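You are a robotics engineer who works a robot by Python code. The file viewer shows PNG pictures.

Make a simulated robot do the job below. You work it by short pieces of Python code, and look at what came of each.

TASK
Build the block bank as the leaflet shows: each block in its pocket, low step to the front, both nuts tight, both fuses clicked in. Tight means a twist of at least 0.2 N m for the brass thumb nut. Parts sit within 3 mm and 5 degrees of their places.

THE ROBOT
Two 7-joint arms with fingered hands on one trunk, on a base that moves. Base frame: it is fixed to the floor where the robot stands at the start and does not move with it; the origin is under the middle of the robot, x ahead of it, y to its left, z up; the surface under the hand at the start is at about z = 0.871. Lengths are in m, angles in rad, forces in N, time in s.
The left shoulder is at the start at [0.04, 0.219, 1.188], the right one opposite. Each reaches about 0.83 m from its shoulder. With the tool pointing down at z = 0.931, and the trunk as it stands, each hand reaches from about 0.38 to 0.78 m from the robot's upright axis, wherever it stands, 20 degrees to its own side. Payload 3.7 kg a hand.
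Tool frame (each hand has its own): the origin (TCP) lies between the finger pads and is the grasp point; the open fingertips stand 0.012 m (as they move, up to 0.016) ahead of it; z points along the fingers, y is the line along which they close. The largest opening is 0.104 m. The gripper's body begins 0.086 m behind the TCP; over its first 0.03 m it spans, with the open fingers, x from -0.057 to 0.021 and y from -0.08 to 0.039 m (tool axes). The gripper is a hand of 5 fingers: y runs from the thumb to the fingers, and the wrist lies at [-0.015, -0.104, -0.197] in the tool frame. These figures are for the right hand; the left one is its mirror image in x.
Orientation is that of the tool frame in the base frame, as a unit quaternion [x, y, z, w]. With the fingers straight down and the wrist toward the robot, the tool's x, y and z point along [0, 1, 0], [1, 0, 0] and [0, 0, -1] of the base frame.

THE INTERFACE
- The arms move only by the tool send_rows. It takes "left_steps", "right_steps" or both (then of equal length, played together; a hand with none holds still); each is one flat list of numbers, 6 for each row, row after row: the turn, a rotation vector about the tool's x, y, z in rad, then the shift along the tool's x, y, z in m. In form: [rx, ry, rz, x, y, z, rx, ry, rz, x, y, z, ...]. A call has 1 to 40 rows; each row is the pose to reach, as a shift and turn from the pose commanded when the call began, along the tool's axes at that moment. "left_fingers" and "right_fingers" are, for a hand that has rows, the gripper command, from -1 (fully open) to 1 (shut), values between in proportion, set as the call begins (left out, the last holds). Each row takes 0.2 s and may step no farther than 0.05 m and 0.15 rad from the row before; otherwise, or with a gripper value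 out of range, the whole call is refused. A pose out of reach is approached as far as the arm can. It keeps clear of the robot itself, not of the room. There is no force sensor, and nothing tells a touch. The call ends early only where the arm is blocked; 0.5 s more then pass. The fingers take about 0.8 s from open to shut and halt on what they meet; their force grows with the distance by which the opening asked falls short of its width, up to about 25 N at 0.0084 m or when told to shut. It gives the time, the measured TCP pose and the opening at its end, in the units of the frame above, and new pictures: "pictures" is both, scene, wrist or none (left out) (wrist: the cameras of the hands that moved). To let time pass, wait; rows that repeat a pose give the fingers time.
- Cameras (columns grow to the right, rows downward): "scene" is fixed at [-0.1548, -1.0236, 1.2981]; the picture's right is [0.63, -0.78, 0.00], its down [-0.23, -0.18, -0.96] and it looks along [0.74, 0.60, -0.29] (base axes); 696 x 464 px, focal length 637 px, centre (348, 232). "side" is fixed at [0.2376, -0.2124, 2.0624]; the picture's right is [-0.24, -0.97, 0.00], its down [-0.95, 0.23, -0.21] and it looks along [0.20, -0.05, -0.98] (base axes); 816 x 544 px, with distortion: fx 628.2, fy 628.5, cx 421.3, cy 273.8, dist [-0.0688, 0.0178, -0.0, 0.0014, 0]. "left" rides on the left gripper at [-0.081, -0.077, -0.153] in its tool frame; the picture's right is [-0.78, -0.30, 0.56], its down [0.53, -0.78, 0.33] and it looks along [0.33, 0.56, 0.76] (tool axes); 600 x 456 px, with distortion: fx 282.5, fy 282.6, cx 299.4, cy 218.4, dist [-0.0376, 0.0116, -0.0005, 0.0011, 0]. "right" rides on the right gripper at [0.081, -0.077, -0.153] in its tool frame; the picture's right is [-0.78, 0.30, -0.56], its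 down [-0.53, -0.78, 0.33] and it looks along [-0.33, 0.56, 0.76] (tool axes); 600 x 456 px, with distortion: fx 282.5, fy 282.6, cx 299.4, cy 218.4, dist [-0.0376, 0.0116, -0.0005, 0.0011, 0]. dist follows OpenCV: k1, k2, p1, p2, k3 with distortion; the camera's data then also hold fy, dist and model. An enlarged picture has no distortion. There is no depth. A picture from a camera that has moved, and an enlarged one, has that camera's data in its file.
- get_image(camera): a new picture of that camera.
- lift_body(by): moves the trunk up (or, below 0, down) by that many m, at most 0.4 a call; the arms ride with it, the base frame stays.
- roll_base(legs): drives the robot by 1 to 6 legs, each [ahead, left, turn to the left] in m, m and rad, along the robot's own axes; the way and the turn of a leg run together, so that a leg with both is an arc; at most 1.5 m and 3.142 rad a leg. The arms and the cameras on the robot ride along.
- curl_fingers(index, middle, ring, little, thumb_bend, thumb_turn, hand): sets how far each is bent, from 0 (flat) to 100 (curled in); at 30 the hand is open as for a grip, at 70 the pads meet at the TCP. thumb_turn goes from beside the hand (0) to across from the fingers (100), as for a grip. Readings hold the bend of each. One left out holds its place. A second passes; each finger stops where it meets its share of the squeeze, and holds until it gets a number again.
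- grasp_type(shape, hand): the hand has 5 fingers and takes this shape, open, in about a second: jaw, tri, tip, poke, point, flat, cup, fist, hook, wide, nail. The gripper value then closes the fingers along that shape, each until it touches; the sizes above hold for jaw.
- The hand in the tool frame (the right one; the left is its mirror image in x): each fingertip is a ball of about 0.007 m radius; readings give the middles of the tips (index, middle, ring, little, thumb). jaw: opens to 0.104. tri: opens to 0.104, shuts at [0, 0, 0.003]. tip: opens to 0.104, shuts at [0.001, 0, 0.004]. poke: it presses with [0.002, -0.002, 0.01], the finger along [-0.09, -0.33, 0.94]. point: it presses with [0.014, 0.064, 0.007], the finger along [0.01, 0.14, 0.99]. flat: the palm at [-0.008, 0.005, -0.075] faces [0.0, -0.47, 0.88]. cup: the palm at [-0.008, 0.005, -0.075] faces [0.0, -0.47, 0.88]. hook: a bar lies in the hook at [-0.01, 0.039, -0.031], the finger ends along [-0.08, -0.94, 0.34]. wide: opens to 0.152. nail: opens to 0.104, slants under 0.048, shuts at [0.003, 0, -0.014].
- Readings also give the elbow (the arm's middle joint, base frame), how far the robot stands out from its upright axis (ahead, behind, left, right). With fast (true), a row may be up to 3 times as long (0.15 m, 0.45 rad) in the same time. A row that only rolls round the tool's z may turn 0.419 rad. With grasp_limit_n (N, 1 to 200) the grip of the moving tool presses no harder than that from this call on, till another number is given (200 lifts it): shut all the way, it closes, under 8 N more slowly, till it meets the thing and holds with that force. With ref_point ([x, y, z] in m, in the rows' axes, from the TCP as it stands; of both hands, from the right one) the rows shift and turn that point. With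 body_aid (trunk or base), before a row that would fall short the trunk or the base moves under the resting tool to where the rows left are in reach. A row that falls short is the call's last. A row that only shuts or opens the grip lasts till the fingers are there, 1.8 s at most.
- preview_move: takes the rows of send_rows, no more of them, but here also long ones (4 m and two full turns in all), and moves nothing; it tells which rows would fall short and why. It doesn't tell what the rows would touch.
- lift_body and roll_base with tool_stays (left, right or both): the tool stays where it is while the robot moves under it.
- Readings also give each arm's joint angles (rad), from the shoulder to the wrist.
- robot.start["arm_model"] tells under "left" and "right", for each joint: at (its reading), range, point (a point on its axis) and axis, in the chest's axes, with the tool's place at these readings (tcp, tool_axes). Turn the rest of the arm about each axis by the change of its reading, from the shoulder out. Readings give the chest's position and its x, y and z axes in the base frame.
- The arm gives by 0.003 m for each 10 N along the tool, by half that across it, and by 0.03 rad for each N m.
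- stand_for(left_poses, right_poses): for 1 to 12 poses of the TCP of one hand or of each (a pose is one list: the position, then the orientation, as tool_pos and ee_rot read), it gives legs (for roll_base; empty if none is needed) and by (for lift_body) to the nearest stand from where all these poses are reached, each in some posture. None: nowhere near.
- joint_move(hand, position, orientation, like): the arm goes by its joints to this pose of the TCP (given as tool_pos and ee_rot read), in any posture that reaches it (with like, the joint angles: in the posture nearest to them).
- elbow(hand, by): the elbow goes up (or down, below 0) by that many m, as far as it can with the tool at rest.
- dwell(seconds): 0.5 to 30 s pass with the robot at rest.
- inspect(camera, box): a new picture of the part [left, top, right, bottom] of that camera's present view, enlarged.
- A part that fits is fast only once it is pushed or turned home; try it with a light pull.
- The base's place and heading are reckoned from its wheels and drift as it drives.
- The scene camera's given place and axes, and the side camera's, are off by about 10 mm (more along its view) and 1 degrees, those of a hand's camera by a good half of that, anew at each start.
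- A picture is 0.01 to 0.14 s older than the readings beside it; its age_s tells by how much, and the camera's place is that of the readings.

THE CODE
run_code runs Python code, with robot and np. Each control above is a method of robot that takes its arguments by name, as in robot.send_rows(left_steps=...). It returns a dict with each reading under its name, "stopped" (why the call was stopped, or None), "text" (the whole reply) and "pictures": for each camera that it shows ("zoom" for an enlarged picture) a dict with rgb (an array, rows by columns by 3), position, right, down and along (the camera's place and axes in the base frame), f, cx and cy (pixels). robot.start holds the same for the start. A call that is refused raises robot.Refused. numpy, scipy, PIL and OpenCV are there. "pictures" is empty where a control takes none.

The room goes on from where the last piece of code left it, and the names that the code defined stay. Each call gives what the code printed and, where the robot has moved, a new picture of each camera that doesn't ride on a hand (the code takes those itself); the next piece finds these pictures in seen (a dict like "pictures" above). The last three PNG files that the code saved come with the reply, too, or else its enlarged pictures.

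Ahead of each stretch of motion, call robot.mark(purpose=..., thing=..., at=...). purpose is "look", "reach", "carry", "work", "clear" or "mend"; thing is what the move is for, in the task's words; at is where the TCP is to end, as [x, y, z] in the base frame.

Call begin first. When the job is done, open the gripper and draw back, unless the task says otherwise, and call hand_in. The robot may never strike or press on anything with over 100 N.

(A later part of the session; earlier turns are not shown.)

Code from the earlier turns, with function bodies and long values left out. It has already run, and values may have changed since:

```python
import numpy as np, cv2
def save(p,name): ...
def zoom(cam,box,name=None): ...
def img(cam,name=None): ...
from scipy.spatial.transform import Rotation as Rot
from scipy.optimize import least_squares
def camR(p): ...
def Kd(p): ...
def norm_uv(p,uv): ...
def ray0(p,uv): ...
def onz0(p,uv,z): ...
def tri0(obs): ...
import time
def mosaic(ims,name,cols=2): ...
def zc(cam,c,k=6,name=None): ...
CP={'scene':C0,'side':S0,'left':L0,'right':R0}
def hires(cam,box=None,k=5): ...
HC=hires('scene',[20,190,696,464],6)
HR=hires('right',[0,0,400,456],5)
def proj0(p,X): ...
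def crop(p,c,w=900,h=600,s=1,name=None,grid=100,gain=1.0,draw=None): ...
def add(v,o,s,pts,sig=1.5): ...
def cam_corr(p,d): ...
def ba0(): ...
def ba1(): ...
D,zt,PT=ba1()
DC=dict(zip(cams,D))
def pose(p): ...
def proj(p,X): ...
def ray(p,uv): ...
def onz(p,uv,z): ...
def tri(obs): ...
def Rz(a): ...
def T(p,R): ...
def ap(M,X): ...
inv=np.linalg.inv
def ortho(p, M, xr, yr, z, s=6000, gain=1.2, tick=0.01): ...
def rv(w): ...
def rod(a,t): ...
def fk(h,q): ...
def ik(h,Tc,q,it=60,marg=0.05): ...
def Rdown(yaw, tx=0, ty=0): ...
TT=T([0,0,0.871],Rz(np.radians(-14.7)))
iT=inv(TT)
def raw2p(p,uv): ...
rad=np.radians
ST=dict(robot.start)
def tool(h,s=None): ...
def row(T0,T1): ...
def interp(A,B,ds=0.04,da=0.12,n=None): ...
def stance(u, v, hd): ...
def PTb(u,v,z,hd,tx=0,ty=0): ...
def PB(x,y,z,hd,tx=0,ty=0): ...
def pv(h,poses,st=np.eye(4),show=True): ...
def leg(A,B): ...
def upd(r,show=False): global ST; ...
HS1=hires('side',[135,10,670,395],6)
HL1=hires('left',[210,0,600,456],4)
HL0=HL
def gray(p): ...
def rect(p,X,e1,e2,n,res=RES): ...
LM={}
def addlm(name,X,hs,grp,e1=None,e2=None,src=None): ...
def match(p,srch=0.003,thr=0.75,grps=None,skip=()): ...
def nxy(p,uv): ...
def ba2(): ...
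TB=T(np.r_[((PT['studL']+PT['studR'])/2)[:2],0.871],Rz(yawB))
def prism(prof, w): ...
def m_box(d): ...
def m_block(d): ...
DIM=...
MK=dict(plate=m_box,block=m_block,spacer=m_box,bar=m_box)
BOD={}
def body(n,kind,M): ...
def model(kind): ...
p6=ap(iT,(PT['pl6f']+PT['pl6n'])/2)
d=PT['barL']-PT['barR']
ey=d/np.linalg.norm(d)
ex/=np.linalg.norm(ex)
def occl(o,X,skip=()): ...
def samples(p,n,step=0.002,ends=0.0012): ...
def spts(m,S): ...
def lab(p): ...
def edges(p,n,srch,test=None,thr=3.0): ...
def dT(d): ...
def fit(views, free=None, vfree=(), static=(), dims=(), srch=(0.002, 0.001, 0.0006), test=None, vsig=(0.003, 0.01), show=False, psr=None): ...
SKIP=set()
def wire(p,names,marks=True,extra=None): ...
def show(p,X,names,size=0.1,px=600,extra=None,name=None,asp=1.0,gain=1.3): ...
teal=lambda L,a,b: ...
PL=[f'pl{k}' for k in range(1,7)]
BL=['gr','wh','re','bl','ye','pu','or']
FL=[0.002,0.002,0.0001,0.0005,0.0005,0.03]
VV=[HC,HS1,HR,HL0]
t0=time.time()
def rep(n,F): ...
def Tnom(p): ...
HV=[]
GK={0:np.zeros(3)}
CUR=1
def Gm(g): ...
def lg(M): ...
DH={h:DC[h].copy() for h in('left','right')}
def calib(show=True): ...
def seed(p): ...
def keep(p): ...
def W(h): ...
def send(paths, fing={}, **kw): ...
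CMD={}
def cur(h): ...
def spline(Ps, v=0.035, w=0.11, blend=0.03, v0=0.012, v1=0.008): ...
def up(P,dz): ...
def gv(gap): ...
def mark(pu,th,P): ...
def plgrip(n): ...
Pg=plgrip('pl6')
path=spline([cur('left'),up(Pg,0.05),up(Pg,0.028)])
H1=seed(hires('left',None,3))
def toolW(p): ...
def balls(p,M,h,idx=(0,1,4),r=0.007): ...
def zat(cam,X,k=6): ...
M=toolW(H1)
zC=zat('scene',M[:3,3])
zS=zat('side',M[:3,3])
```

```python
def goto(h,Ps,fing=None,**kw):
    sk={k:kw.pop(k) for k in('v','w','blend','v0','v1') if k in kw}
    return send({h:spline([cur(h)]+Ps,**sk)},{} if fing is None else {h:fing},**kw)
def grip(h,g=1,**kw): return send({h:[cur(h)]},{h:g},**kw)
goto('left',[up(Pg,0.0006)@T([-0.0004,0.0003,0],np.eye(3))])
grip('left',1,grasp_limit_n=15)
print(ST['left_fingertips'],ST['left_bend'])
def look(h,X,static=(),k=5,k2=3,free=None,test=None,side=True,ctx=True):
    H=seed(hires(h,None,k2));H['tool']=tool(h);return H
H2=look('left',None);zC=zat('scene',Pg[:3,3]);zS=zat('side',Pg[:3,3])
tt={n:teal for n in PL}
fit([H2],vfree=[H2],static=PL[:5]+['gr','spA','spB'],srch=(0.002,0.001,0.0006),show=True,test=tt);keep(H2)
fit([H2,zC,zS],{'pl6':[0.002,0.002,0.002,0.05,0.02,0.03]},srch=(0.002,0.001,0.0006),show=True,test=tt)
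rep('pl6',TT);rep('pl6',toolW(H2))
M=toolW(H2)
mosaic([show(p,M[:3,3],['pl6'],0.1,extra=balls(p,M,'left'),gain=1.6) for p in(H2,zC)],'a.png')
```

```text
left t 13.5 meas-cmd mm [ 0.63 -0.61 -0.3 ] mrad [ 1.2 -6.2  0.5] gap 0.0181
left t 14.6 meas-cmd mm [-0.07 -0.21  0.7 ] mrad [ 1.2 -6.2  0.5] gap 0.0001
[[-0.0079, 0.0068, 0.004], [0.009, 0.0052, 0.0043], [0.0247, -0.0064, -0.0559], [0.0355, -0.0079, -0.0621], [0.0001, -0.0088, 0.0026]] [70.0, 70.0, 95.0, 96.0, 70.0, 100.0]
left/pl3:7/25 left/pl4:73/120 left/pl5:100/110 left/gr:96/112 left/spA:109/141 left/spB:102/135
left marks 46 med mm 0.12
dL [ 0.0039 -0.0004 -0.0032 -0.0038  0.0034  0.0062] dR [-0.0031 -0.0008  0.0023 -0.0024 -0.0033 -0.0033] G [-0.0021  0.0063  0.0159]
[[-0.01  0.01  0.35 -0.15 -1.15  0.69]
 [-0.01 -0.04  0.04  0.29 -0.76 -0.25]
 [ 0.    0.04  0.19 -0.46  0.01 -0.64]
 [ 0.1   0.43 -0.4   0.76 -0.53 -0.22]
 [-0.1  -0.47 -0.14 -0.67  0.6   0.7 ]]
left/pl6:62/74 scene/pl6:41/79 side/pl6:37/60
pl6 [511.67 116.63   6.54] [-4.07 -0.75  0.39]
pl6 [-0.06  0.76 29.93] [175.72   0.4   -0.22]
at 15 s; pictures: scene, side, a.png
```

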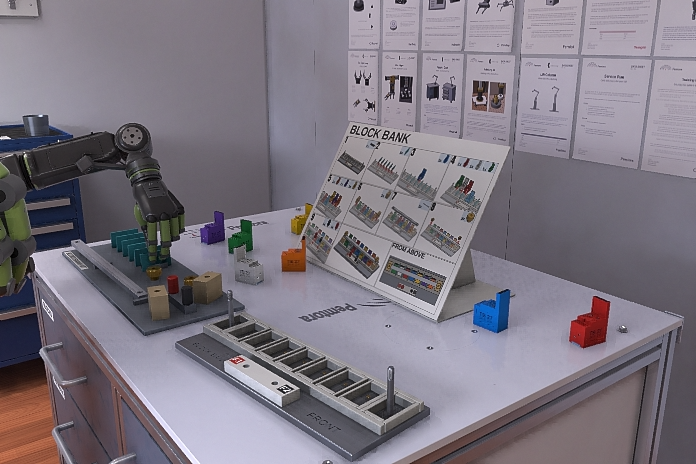

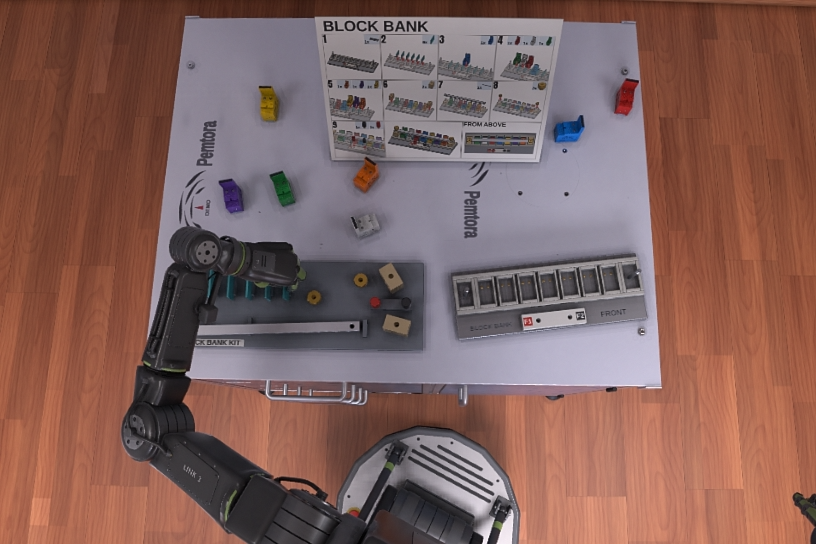

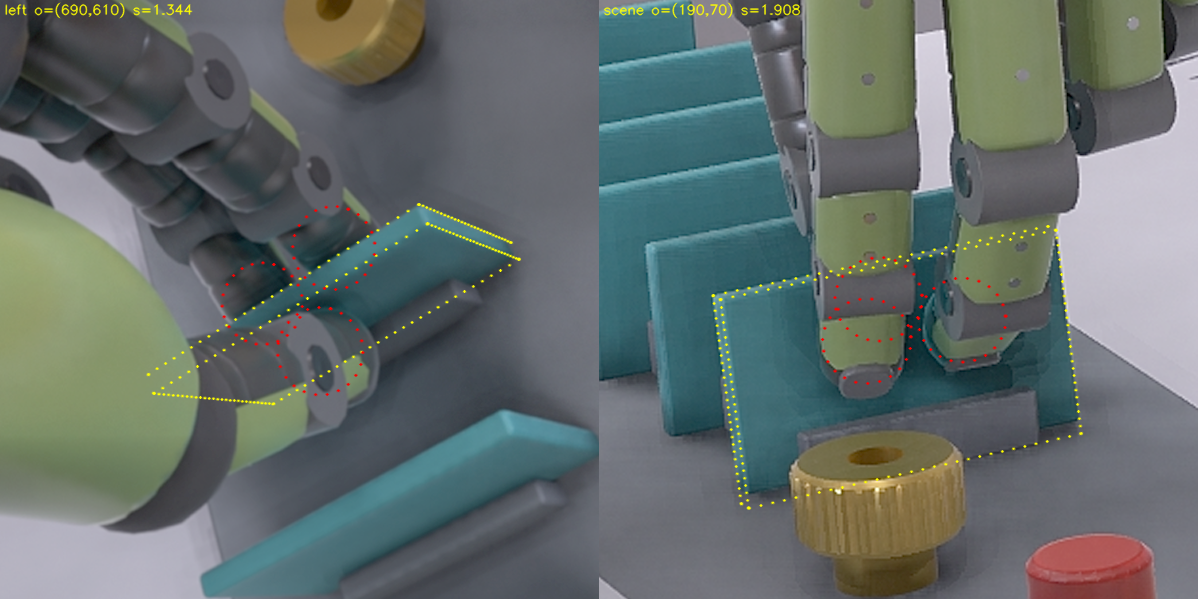

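```python
IH=inv(cur('left'))@BOD['pl6']['T']
def slot(y,z): return TB@T([0,y,z],np.eye(3))
Ph=slot(0.10,0.033)@inv(IH)
mark('carry','separator plate',slot(0.10,0.012)@inv(IH))
c=cur('left');a=up(c,0.085);b=Ph.copy();b[2,3]=a[2,3]
goto('left',[a,b,Ph],blend=0.04)
BOD['pl6']['T']=cur('left')@IH
H3=look('left',None,k2=4);zC=zat('scene',BOD['pl6']['T'][:3,3]+[0,0,0.01]);zS=zat('side',BOD['pl6']['T'][:3,3])
fit([H3],vfree=[H3],srch=(0.004,0.002,0.001,0.0006),show=True);keep(H3)
BOD['pl6']['T']=toolW(H3)@inv(toolW(H2))@c@IH
fit([H3,zC,zS],{'pl6':[0.002,0.002,0.002,0.05,0.02,0.03]},srch=(0.004,0.003,0.002,0.001,0.0006),show=True,test=tt,dims=['plate'])
print(DIM['plate']);rep('pl6',TB);rep('pl6',toolW(H3))
def rectpts(x,y0,y,z):
    t=np.linspace(-1,1,40);return ap(TB,np.r_[np.c_[t*x,0*t+y0+y,0*t+z],np.c_[t*x,0*t+y0-y,0*t+z],np.c_[0*t+x,y0+t*y,0*t+z][::4],np.c_[0*t-x,y0+t*y,0*t+z][::4]])
X=BOD['pl6']['T'][:3,3]+[0,0,0.008]
mosaic([show(p,X,['pl6'],0.1,extra=rectpts(0.0296,0.1,0.0026,0.0236),gain=1.4) for p in(H3,zC,zS)],'a.png')
```

```text
left t 19.3 meas-cmd mm [ 0.46 -0.45 -0.12] mrad [ 3.8 -4.4 -0.2] gap 0.0001

left marks 29 med mm 0.05
dL [ 0.0039 -0.0002 -0.0033 -0.0017  0.0044  0.009 ] dR [-0.0034 -0.0006  0.002  -0.0031 -0.0029 -0.0023] G [-0.0019  0.0038  0.0206]
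[[-0.02  0.03  0.37 -0.01 -1.32 -1.46]
 [-0.   -0.04  0.04  0.3  -0.73 -0.03]
 [ 0.04  0.02  0.2  -0.32 -0.18  0.45]
 [ 0.13  0.25 -0.39  0.57 -0.61  0.87]
 [-0.07 -0.65 -0.13 -0.85  0.52  1.79]
 [-0.09  0.39 -0.01  0.79  0.48 -0.4 ]]
left/pl6:67/88 scene/pl6:72/94 side/pl6:53/74
[0.0575 0.0035 0.0334]
pl6 [  1.12 101.26  34.78] [8.26 1.71 6.8 ]
pl6 [-1.68 -1.93 27.37] [-176.05   -1.69   -6.56]
at 19 s; pictures: scene, side, a.png
```

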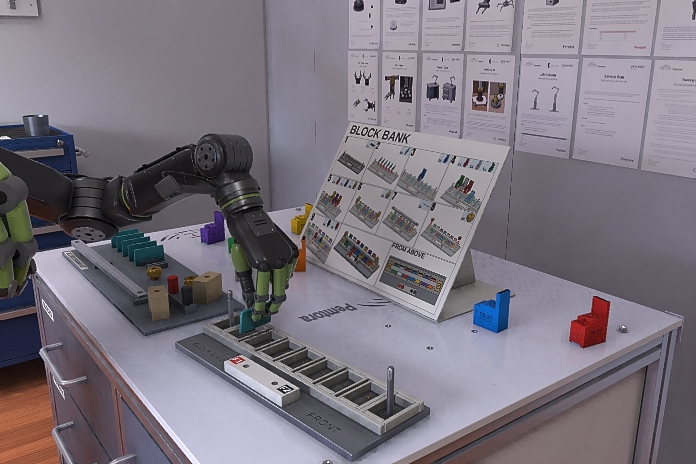

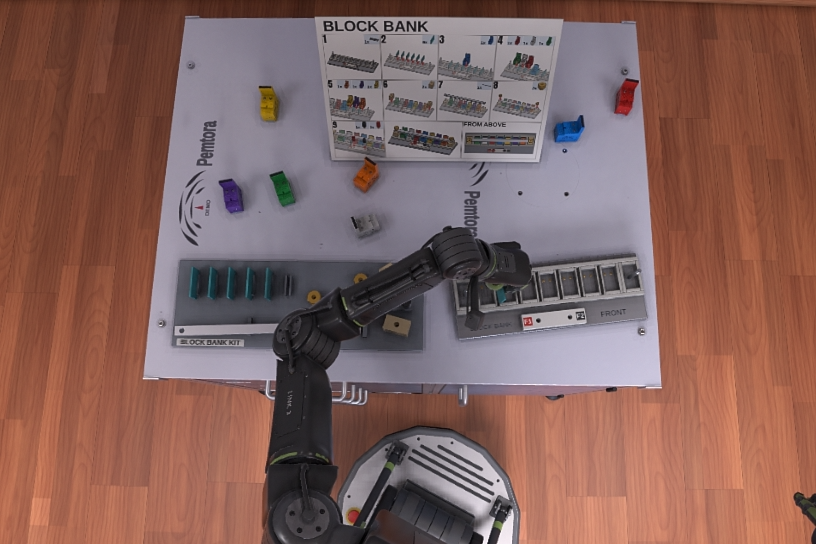

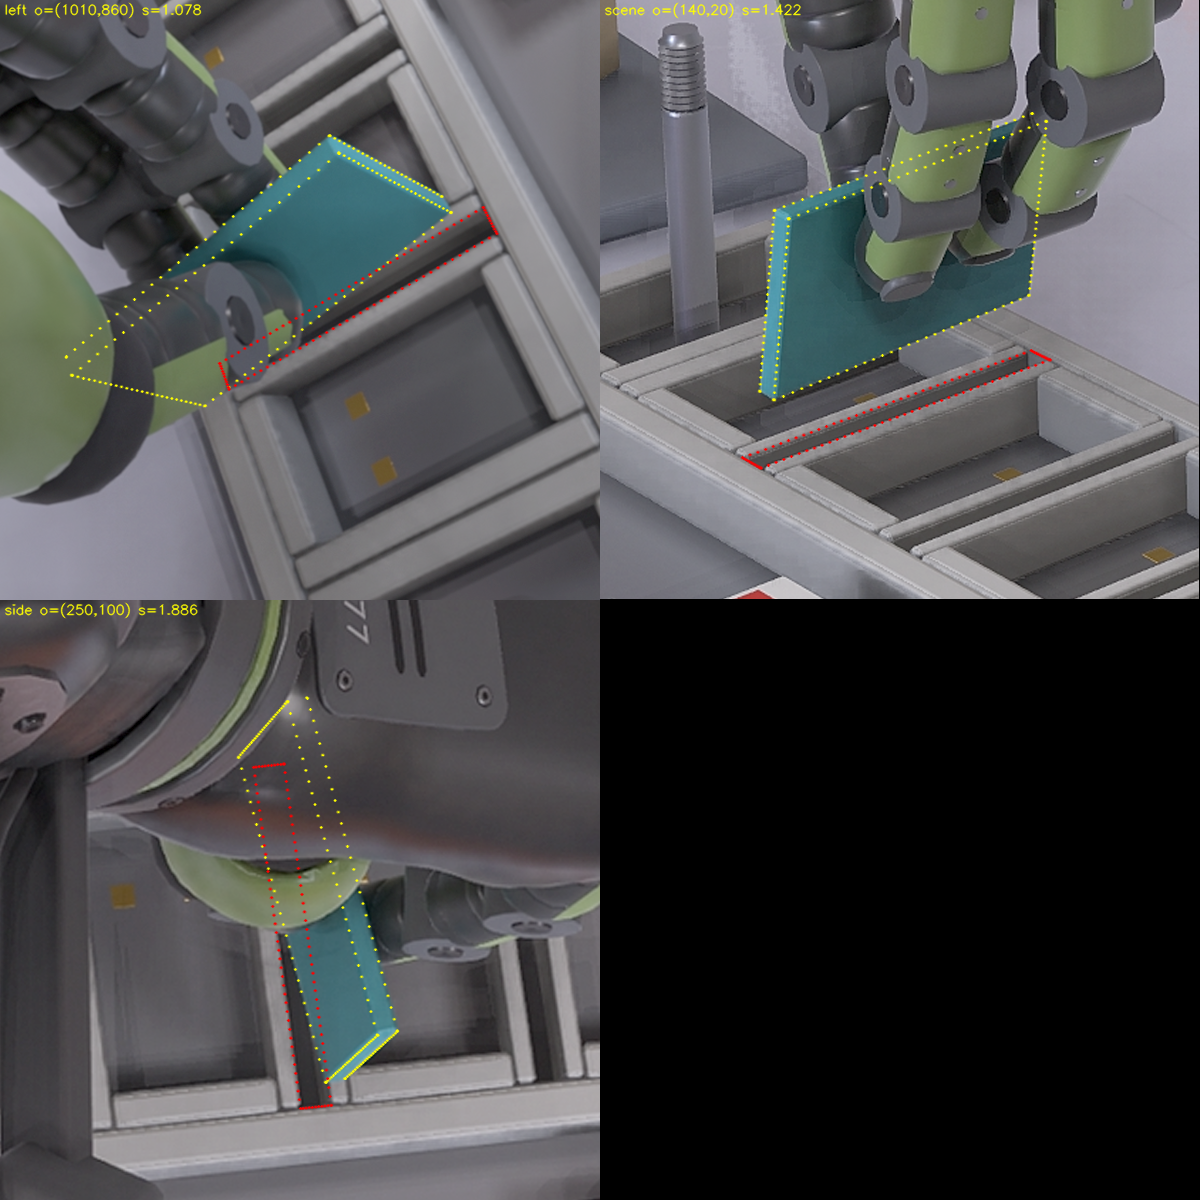

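```python
IH=inv(cur('left'))@BOD['pl6']['T'];IH6=IH.copy()
goto('left',[slot(0.10,0.0265)@inv(IH)],w=0.06)
def meas(h,n,test=None,sig=(0.002,0.002,0.002,0.05,0.03,0.05),srch=(0.002,0.001,0.0006),static=(),k2=4,fixed=('scene','side'),Xc=None,kp=True,k=6):
    BOD[n]['T']=cur(h)@IH
    X=BOD[n]['T'][:3,3]+[0,0,0.012] if Xc is None else Xc
    H=look(h,None,k2=k2);vs=[H]+[zat(c,X,k) for c in fixed]
    fit([H],vfree=[H],static=static,srch=(0.002,0.001,0.0006),show=True,test=test)
    if kp: HV.append((h,CUR,Tnom(H),T(*pose(H))))
    fit(vs,{n:list(sig)},srch=srch,show=True,test=test);rep(n,TB);rep(n,toolW(H))
    return vs
vs=meas('left','pl6',tt)
X=BOD['pl6']['T'][:3,3]+[0,0,0.008]
mosaic([show(p,X,['pl6'],0.09,extra=rectpts(0.0296,0.1,0.0026,0.0236),gain=1.4) for p in vs[:2]],'a.png')
print(ST['left_fingertips'])
```

```text
left t 20.9 meas-cmd mm [ 0.87 -0.93  0.15] mrad [ 2.4 -0.8  1.1] gap 0.0001

left marks 29 med mm 0.03
left/pl6:63/85 scene/pl6:76/101 side/pl6:42/61
pl6 [ -0.86 100.57  26.63] [ 0.39  1.39 -1.98]
pl6 [-1.68 -2.26 28.02] [-175.78   -2.85   -4.83]
[[-0.009, 0.0071, 0.004], [0.0102, 0.0056, 0.0034], [0.0251, -0.0038, -0.0658], [0.037, -0.0052, -0.0712], [0.0002, -0.0076, 0.0032]]
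at 21 s; pictures: scene, side, a.png
```

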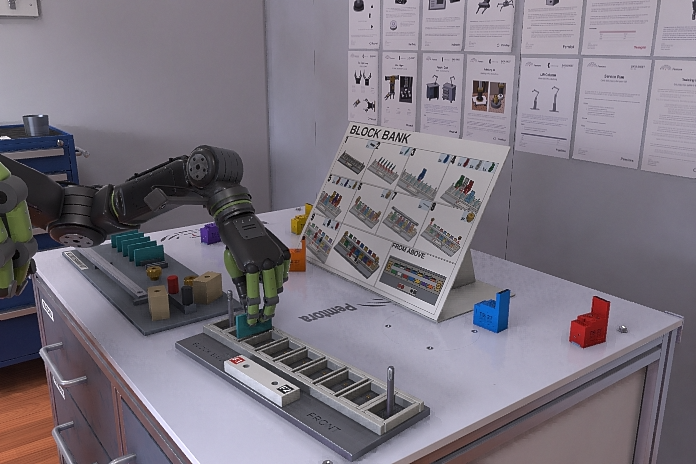

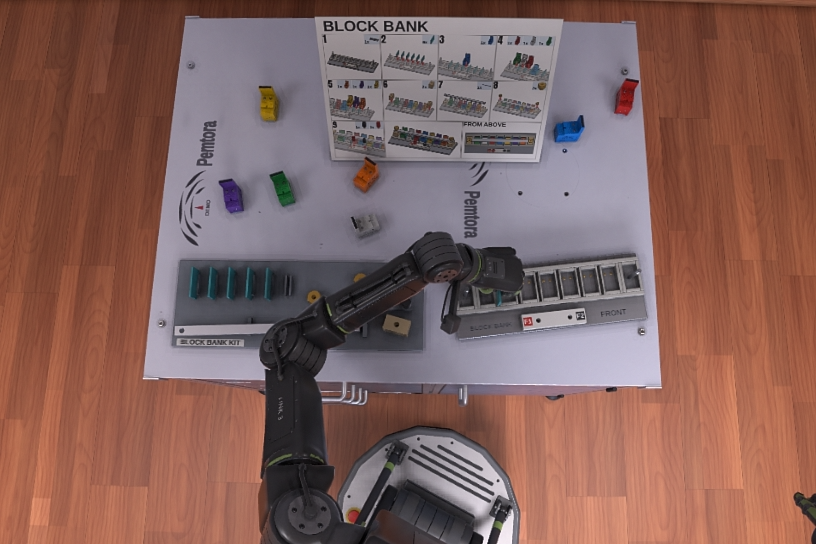

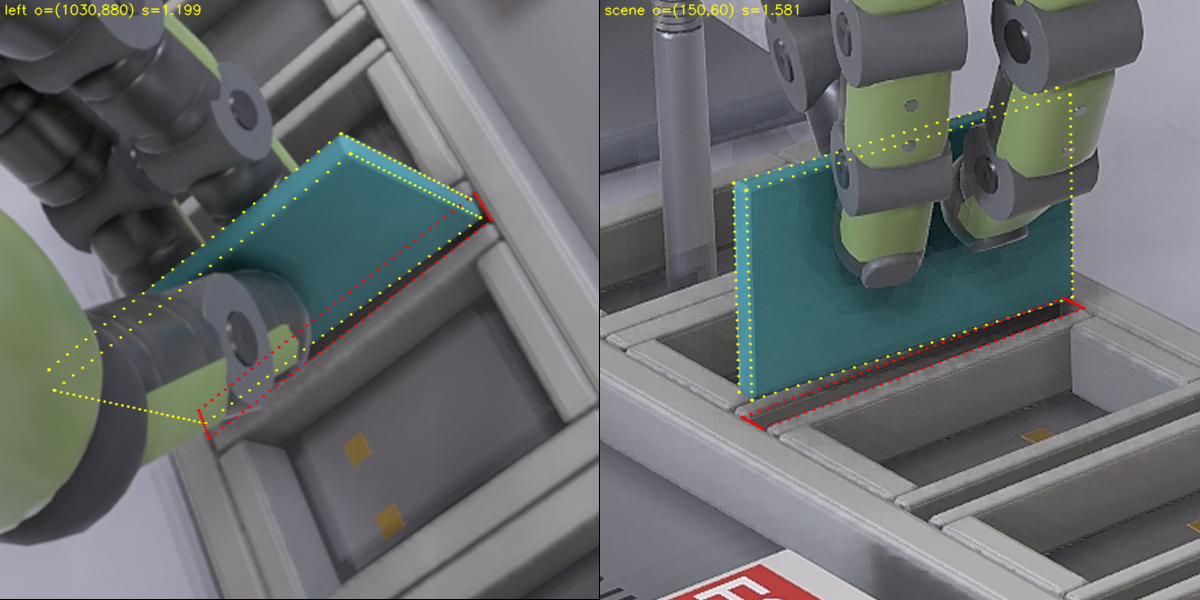

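```python
IH=inv(cur('left'))@BOD['pl6']['T']
Rc=T([0,0,0],Rz(rad(0.4)))
Ps=[slot(0.10,z)@Rc@inv(IH) for z in (0.026,0.0255,0.0235,0.0215,0.020)]
send({'left':Ps})
vs=meas('left','pl6',tt)
X=BOD['pl6']['T'][:3,3]+[0,0,0.012]
mosaic([show(p,X,['pl6'],0.09,extra=rectpts(0.0296,0.1,0.0026,0.0236),gain=1.4) for p in vs[:2]],'a.png')
```

```text
left t 22.1 meas-cmd mm [-0.67 -0.16  2.06] mrad [ 1.1 -5.1  0.6] gap 0.0001

left marks 29 med mm 0.03
left/pl6:46/61 scene/pl6:40/66 side/pl6:33/44
pl6 [ 0.37 99.71 22.17] [ 0.28 -2.25 -0.02]
pl6 [-0.93 -3.71 27.84] [-175.41   -0.97   -4.08]
at 22 s; pictures: scene, side, a.png
```

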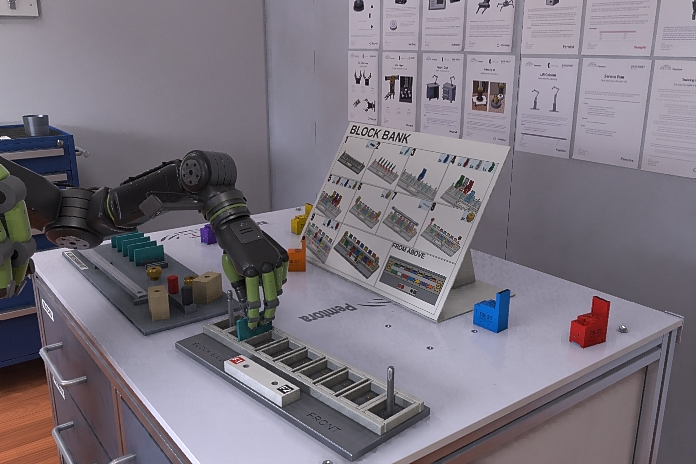

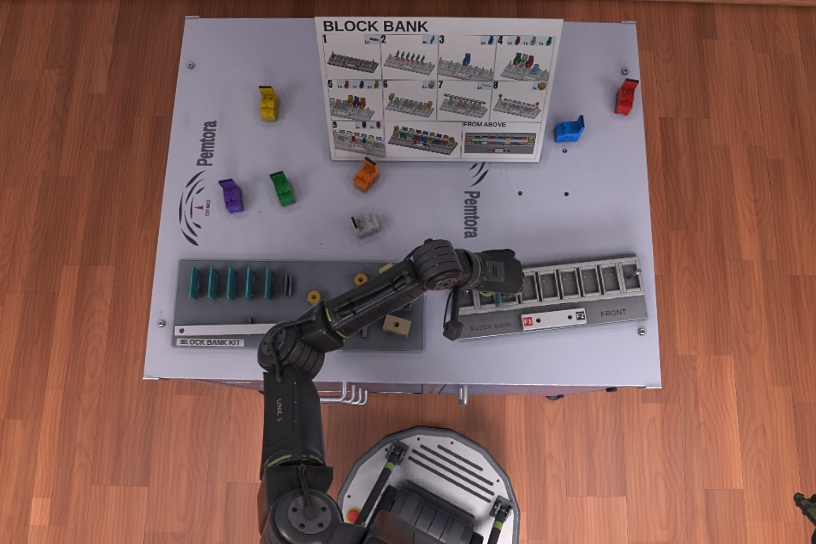

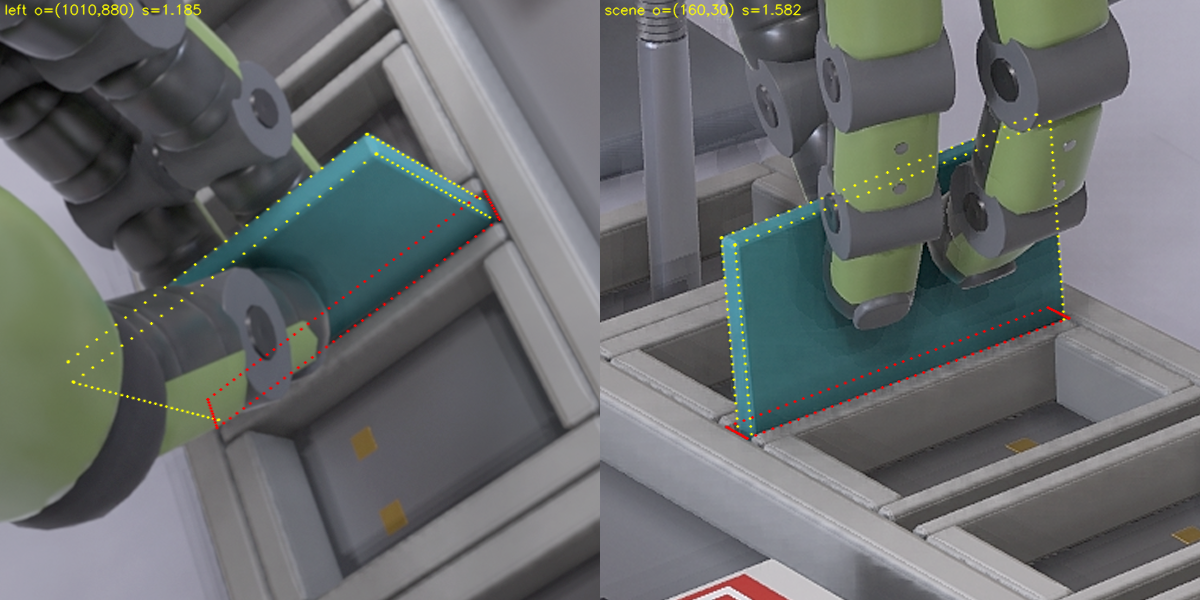

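```python
def sh(P,d,F=None):
    F=TB if F is None else F;Q=P.copy();Q[:3,3]+=F[:3,:3]@np.array(d,float)/1000;return Q
c=cur('left')
send({'left':[sh(c,d) for d in [(-0.6,0.1,1.2),(-1.2,0.2,1.2),(-1.2,0.2,0),(-1.0,0.2,-1.5),(-0.8,0.2,-3)]]})
vs=meas('left','pl6',tt,srch=(0.003,0.002,0.001,0.0006))
X=BOD['pl6']['T'][:3,3]+[0,0,0.016]
mosaic([show(p,X,['pl6'],0.09,extra=rectpts(0.0296,0.1,0.0026,0.0236),gain=1.4) for p in vs[:2]],'a.png');print(ST['left_fingertips'])
```

```text
left t 23.3 meas-cmd mm [ 0.39 -0.67 -0.94] mrad [ 5.3 -3.6 -1.4] gap 0.0001

left marks 28 med mm 0.02
left/pl6:41/57 scene/pl6:33/63 side/pl6:25/38
pl6 [ -0.39 100.19  16.55] [ 0.31  0.17 -0.61]
pl6 [-2.44 -2.95 26.75] [-175.56   -3.37   -3.89]
[[-0.009, 0.0071, 0.004], [0.0107, 0.0049, 0.0053], [0.0251, -0.0038, -0.0658], [0.037, -0.0052, -0.0712], [0.0002, -0.0076, 0.0032]]
at 23 s; pictures: scene, side, a.png
```

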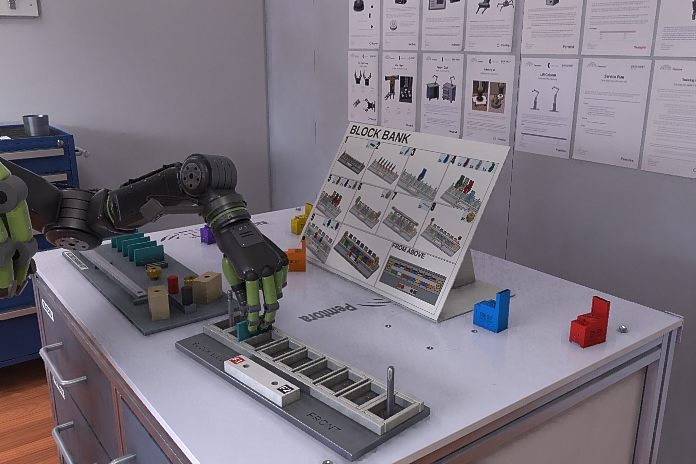

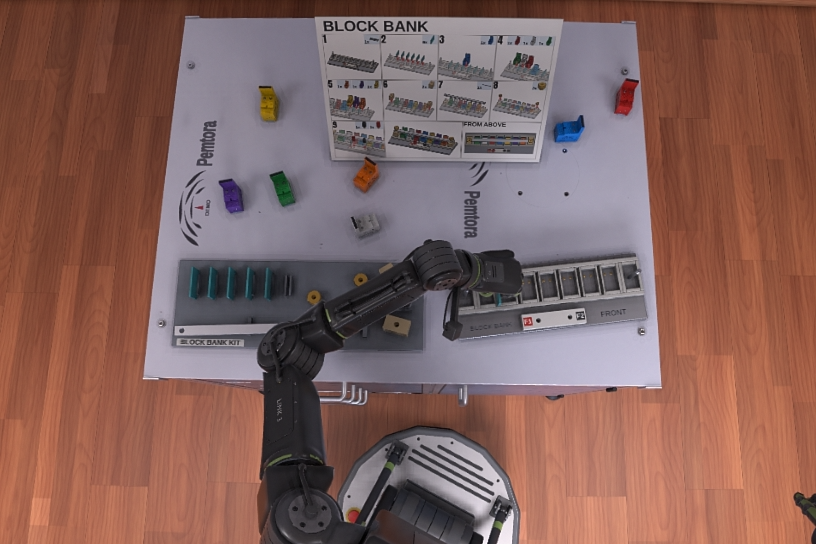

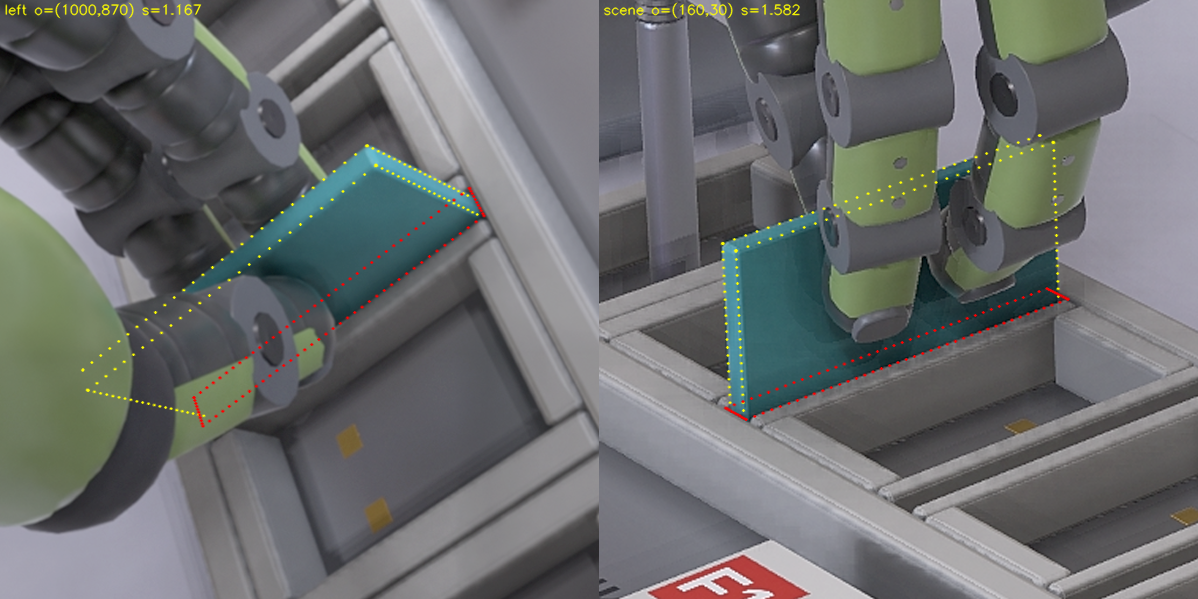

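```python
c=cur('left')
send({'left':[sh(c,d) for d in [(0.2,0,-2.3),(0.4,0,-4.6)]]})
mark('clear','separator plate',up(cur('left'),0.06))
grip('left',gv(0.016))
calib(False)
for n in PL[:5]: BOD[n]['T']=up(BOD[n]['T'],0.0025)
Pg=plgrip('pl5');mark('reach','separator plate',Pg)
c=cur('left');a=up(c,0.06);b=up(Pg,0.06)
goto('left',[a,b,up(Pg,0.02)],gv(0.018),blend=0.04)
BOD['pl6']['T']=slot(0.1,0.012)
def chk(n,test=None,sig=(0.001,0.001,0.002,0.03,0.03,0.02),dz=0.02,size=0.09,name=None):
    X=BOD[n]['T'][:3,3]+[0,0,dz];vs=[zat('scene',X),zat('side',X)]
    fit(vs,{n:list(sig)},show=True,test=test);rep(n,TB)
    return [show(p,X,[n],size) for p in vs]
ims=chk('pl6',tt)
H=look('left',None);fit([H],vfree=[H],static=PL[:5]+['gr','spA','spB'],show=True,test=tt);keep(H)
print('tool vs cmd',lg(inv(cur('left'))@toolW(H))*1000,'tool vs grip',lg(inv(Pg)@toolW(H))*1000)
mosaic(ims,'a.png')
```

```text
left t 24.0 meas-cmd mm [ 0.49  0.48 -0.34] mrad [ 5.3 -3.6 -1.4] gap 0.0001
left t 25.3 meas-cmd mm [ 0.39  0.58 -0.64] mrad [ 5.3 -3.6 -1.4] gap 0.0169
left t 30.1 meas-cmd mm [0.5  0.41 1.3 ] mrad [-0.3 -2.   0.5] gap 0.0183
scene/pl6:57/92 side/pl6:61/82
pl6 [  0.09 100.36  12.42] [ 0.81  0.01 -0.69]
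left/pl2:29/61 left/pl3:75/118 left/pl4:75/121 left/pl5:65/88 left/gr:61/76 left/spA:108/140 left/spB:107/133
left marks 55 med mm 0.14
dL [ 0.0036 -0.0003 -0.0032 -0.0016  0.0047  0.0089] dR [-0.0035 -0.0009  0.0021 -0.0031 -0.0029 -0.0023] G [-0.0021  0.004   0.02  ]
[[-0.12 -1.02 -0.04 -0.67  0.86  1.17]
 [-0.34  0.09  0.05  0.93  0.85 -1.  ]
 [ 0.92 -0.74 -0.57 -2.12 -1.25  2.67]
 [ 0.14  1.63 -0.71 -0.44 -0.41 -1.09]
 [-0.51  0.54 -0.02  0.7   0.8   0.65]
 [-0.27 -0.46  0.74  0.86 -0.76  0.37]]
tool vs cmd [ 0.5204 -1.0251 -0.5248 -0.7555  1.4615 -0.1169] tool vs grip [  0.5866  -1.045  -20.5248  -0.7556   1.4615   0.0501]
at 30 s; pictures: scene, side, a.png
```

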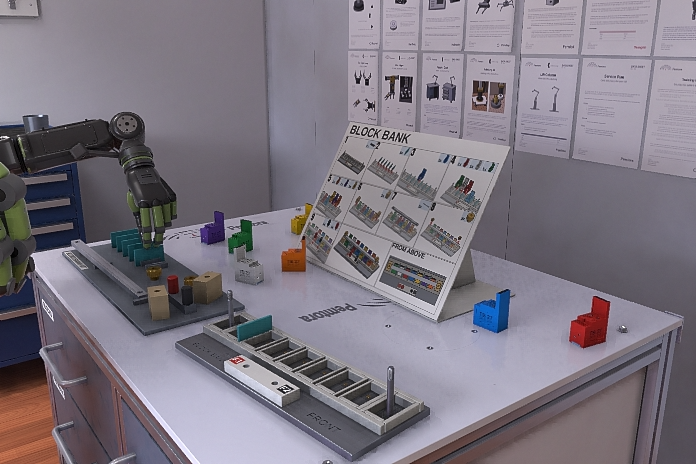

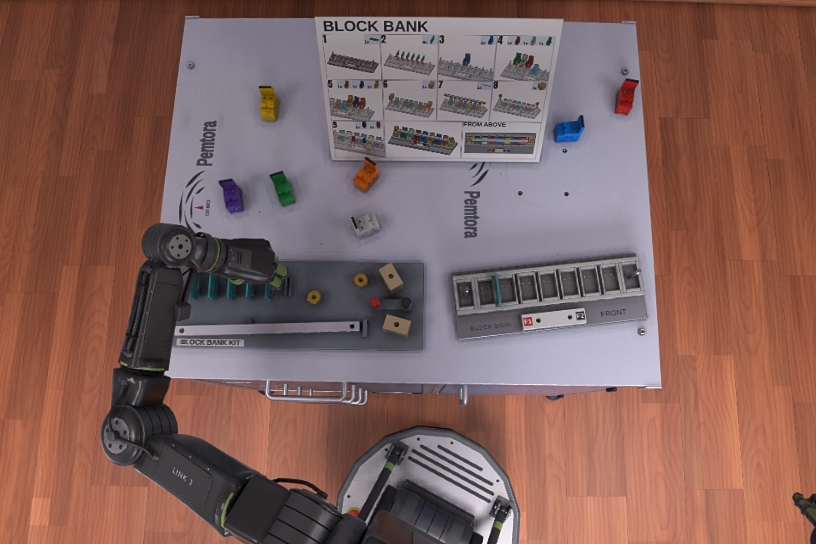

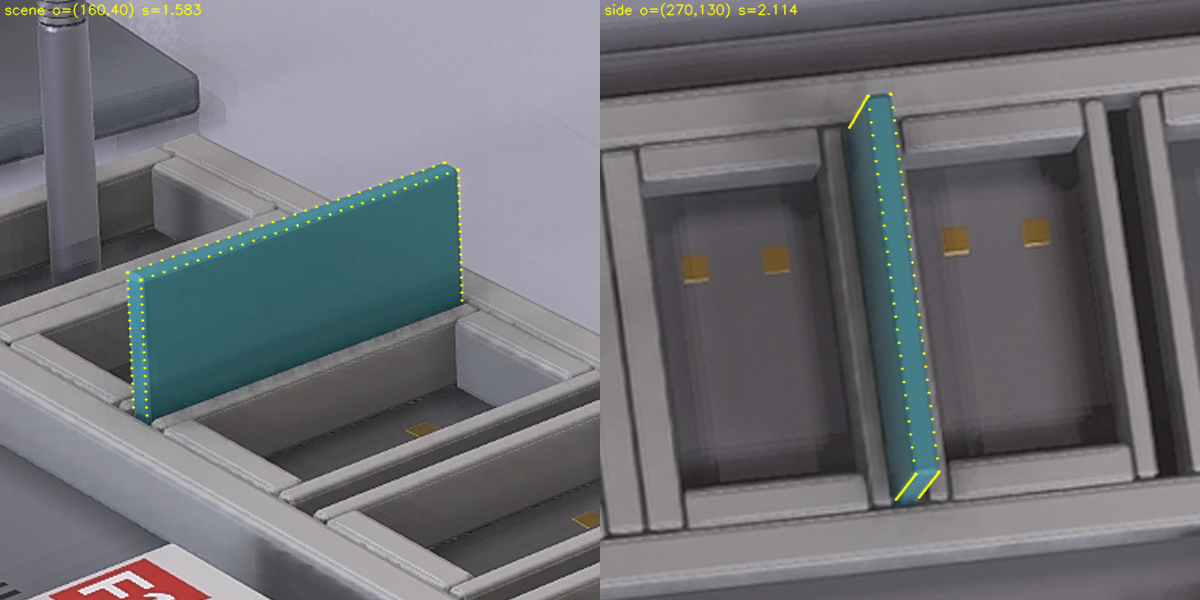

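```python
ms=[lg(inv(H_['tool'])@Tnom(H_)) for H_ in (H2,H3,H,vs[0],HL1)];print(np.array(ms))
MN={'left':dT(np.mean(ms,axis=0))}
def toolW(p): return T(*pose(p))@inv(dT(DH[p['cam']]))@inv(MN[p['cam']])
IHp=T([-0.0017,-0.0021,0.0277],Rot.from_euler('xyz',[-176,-2,-5.5],degrees=True).as_matrix())
def pick_plate(n,y,hover=0.034):
    global IH
    Pg=plgrip(n)
    goto('left',[Pg@T([-0.0004,0.0008,0],np.eye(3))])
    grip('left',1,grasp_limit_n=15);print(ST['left_fingertips'])
    IH=IHp.copy();Ph=slot(y,hover)@inv(IH)
    mark('carry','separator plate',slot(y,0.012)@inv(IH))
    c=cur('left');a=up(c,0.082);b=Ph.copy();b[2,3]=a[2,3]
    goto('left',[a,b,Ph],blend=0.04)
    vs=meas('left',n,tt,srch=(0.005,0.003,0.002,0.001,0.0006),sig=(0.003,0.003,0.002,0.08,0.04,0.08))
    IH=inv(cur('left'))@BOD[n]['T'];shw(vs,n,y);return vs
def shw(vs,n,y):
    X=BOD[n]['T'][:3,3]+[0,0,0.012]
    mosaic([show(p,X,[n],0.09,px=480,extra=rectpts(0.0296,y,0.0026,0.0236),gain=1.4) for p in vs[:2]],'a.png')
vs=pick_plate('pl5',0.06)
```

```text
[[-0.0817 -0.0763 -0.1535 -0.6724 -0.6724 -2.508 ]
 [-0.0816 -0.0771 -0.1533 -0.6712 -0.6733 -2.5038]
 [-0.0822 -0.0761 -0.1529 -0.6741 -0.6705 -2.5072]
 [-0.0826 -0.0772 -0.154  -0.6741 -0.6718 -2.5075]
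 [-0.0821 -0.0767 -0.1533 -0.6765 -0.6731 -2.5057]]
left t 30.9 meas-cmd mm [-0.33  0.47  1.4 ] mrad [-0.3 -2.   0.3] gap 0.0183
left t 32.2 meas-cmd mm [-0.03  0.77  1.4 ] mrad [-0.3 -2.   0.3] gap 0.0
[[-0.0094, 0.0073, 0.0046], [0.0094, 0.0072, 0.0048], [0.0249, -0.0071, -0.0565], [0.035, -0.0081, -0.064], [-0.0002, -0.0074, 0.0026]]
left t 37.5 meas-cmd mm [-0.3  -0.45  0.48] mrad [ 4.  -5.5  1.4] gap 0.0

left marks 22 med mm 0.04
left/pl5:68/80 scene/pl5:65/104 side/pl5:37/56
pl5 [ 1.8  58.04 34.15] [-1.27 -1.97 -3.16]
pl5 [-0.16 -1.02 27.28] [-177.68   -0.49   -2.17]
at 38 s; pictures: scene, side, a.png
```

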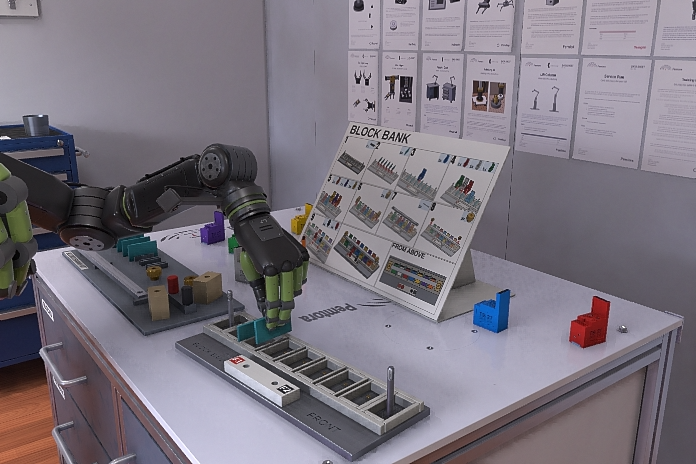

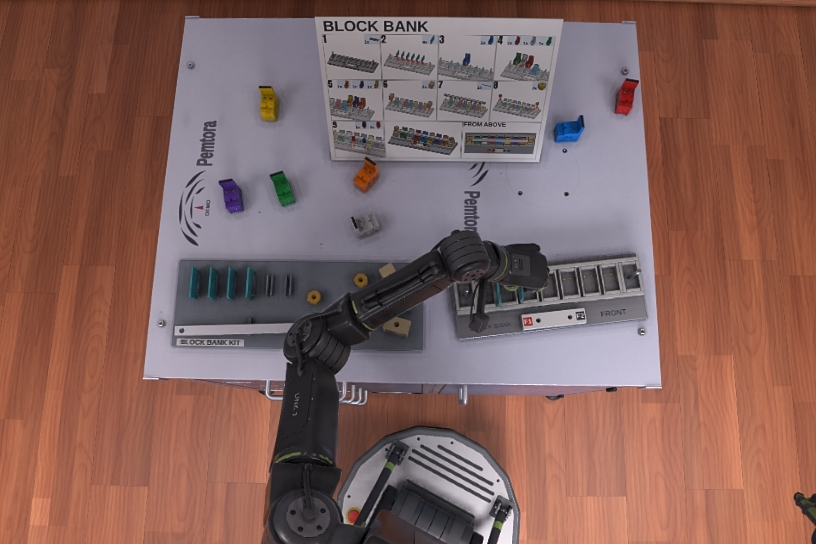

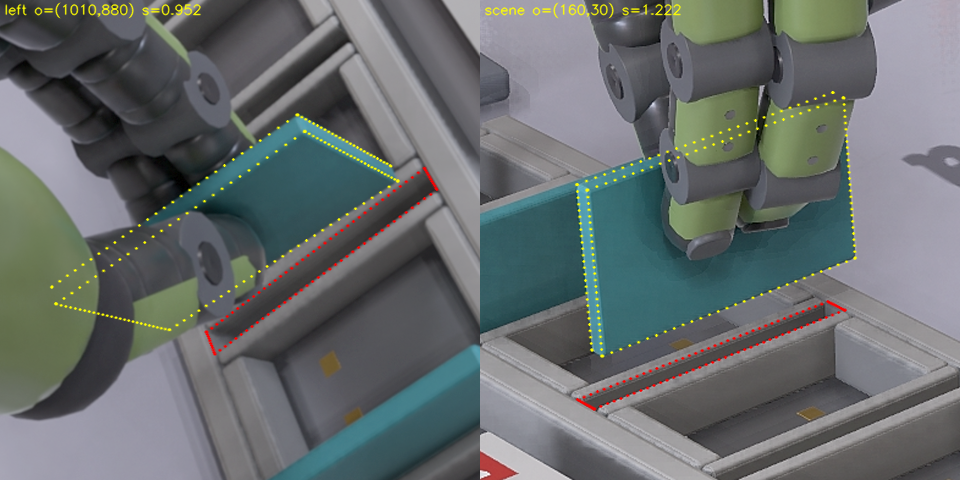

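```python
def sp(y,x=0,z=12,pitch=0,dy=0,yaw=0): return TB@T([x/1000,y+dy/1000,z/1000],Rz(rad(yaw))@rv([0,rad(pitch),0]))
def line_up(n,y):
    global IH
    send({'left':interp(cur('left'),sp(y,0.9,27.3,-3)@inv(IH),n=3)})
    vs=meas('left',n,tt);IH=inv(cur('left'))@BOD[n]['T'];shw(vs,n,y);return vs
vs=line_up('pl5',0.06)
```

```text
left t 38.4 meas-cmd mm [-0.82 -0.13  0.83] mrad [ 2.6 -0.1  2.4] gap 0.0

left marks 29 med mm 0.04
left/pl5:59/72 scene/pl5:72/97 side/pl5:38/51
pl5 [ 1.69 60.01 27.97] [-1.17 -3.38  1.72]
pl5 [ 0.57 -0.68 27.28] [-178.52    0.28   -3.83]
at 38 s; pictures: scene, side, a.png
```

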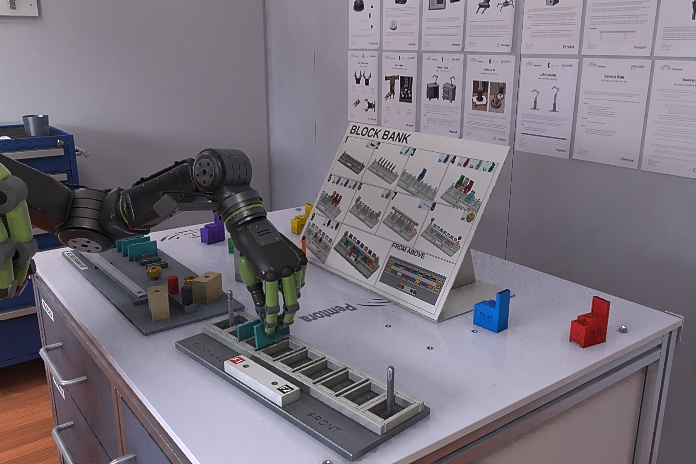

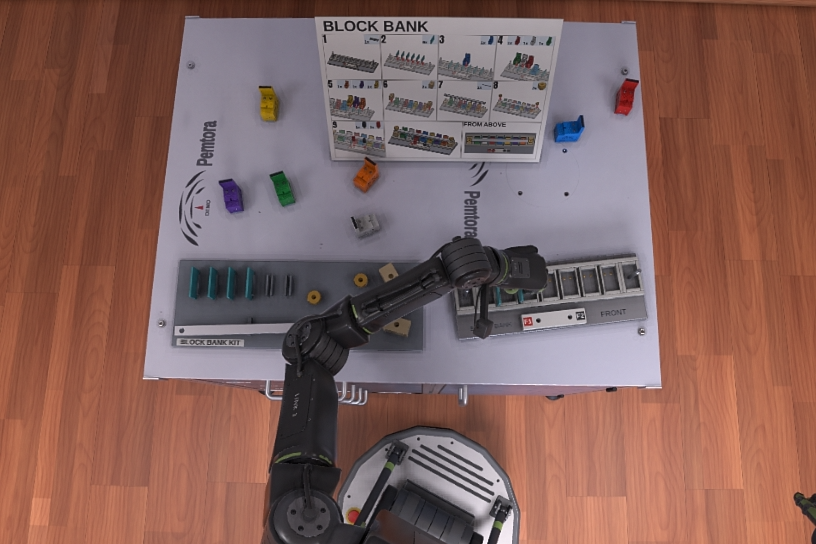

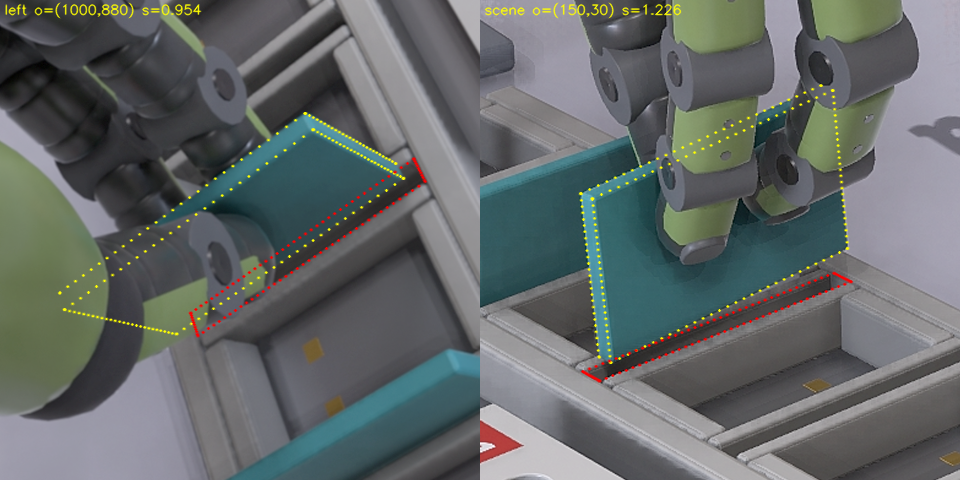

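```python
def insert(n,y):
    global IH
    send({'left':[sp(y,*a)@inv(IH) for a in [(1.0,26.6,-3),(1.0,25.0,-3),(0.6,23.8,-3),(-0.7,23.0,-3),(-0.8,21,-2),(-0.5,18,-0.5),(-0.2,16,0)]]})
    vs=meas('left',n,tt,srch=(0.004,0.002,0.001,0.0006),sig=(0.002,0.002,0.004,0.05,0.06,0.05));shw(vs,n,y);return vs
vs=insert('pl5',0.06)
```

```text
left t 40.1 meas-cmd mm [-0.29  0.31 -0.23] mrad [ 4.4 -3.3 -1.1] gap 0.0

left marks 20 med mm 0.07
left/pl5:42/53 scene/pl5:29/51 side/pl5:33/43
pl5 [-0.43 60.06 15.73] [ 0.1  -0.62 -0.83]
pl5 [ 0.33 -0.47 27.51] [-178.67    0.78   -3.09]
at 40 s; pictures: scene, side, a.png
```

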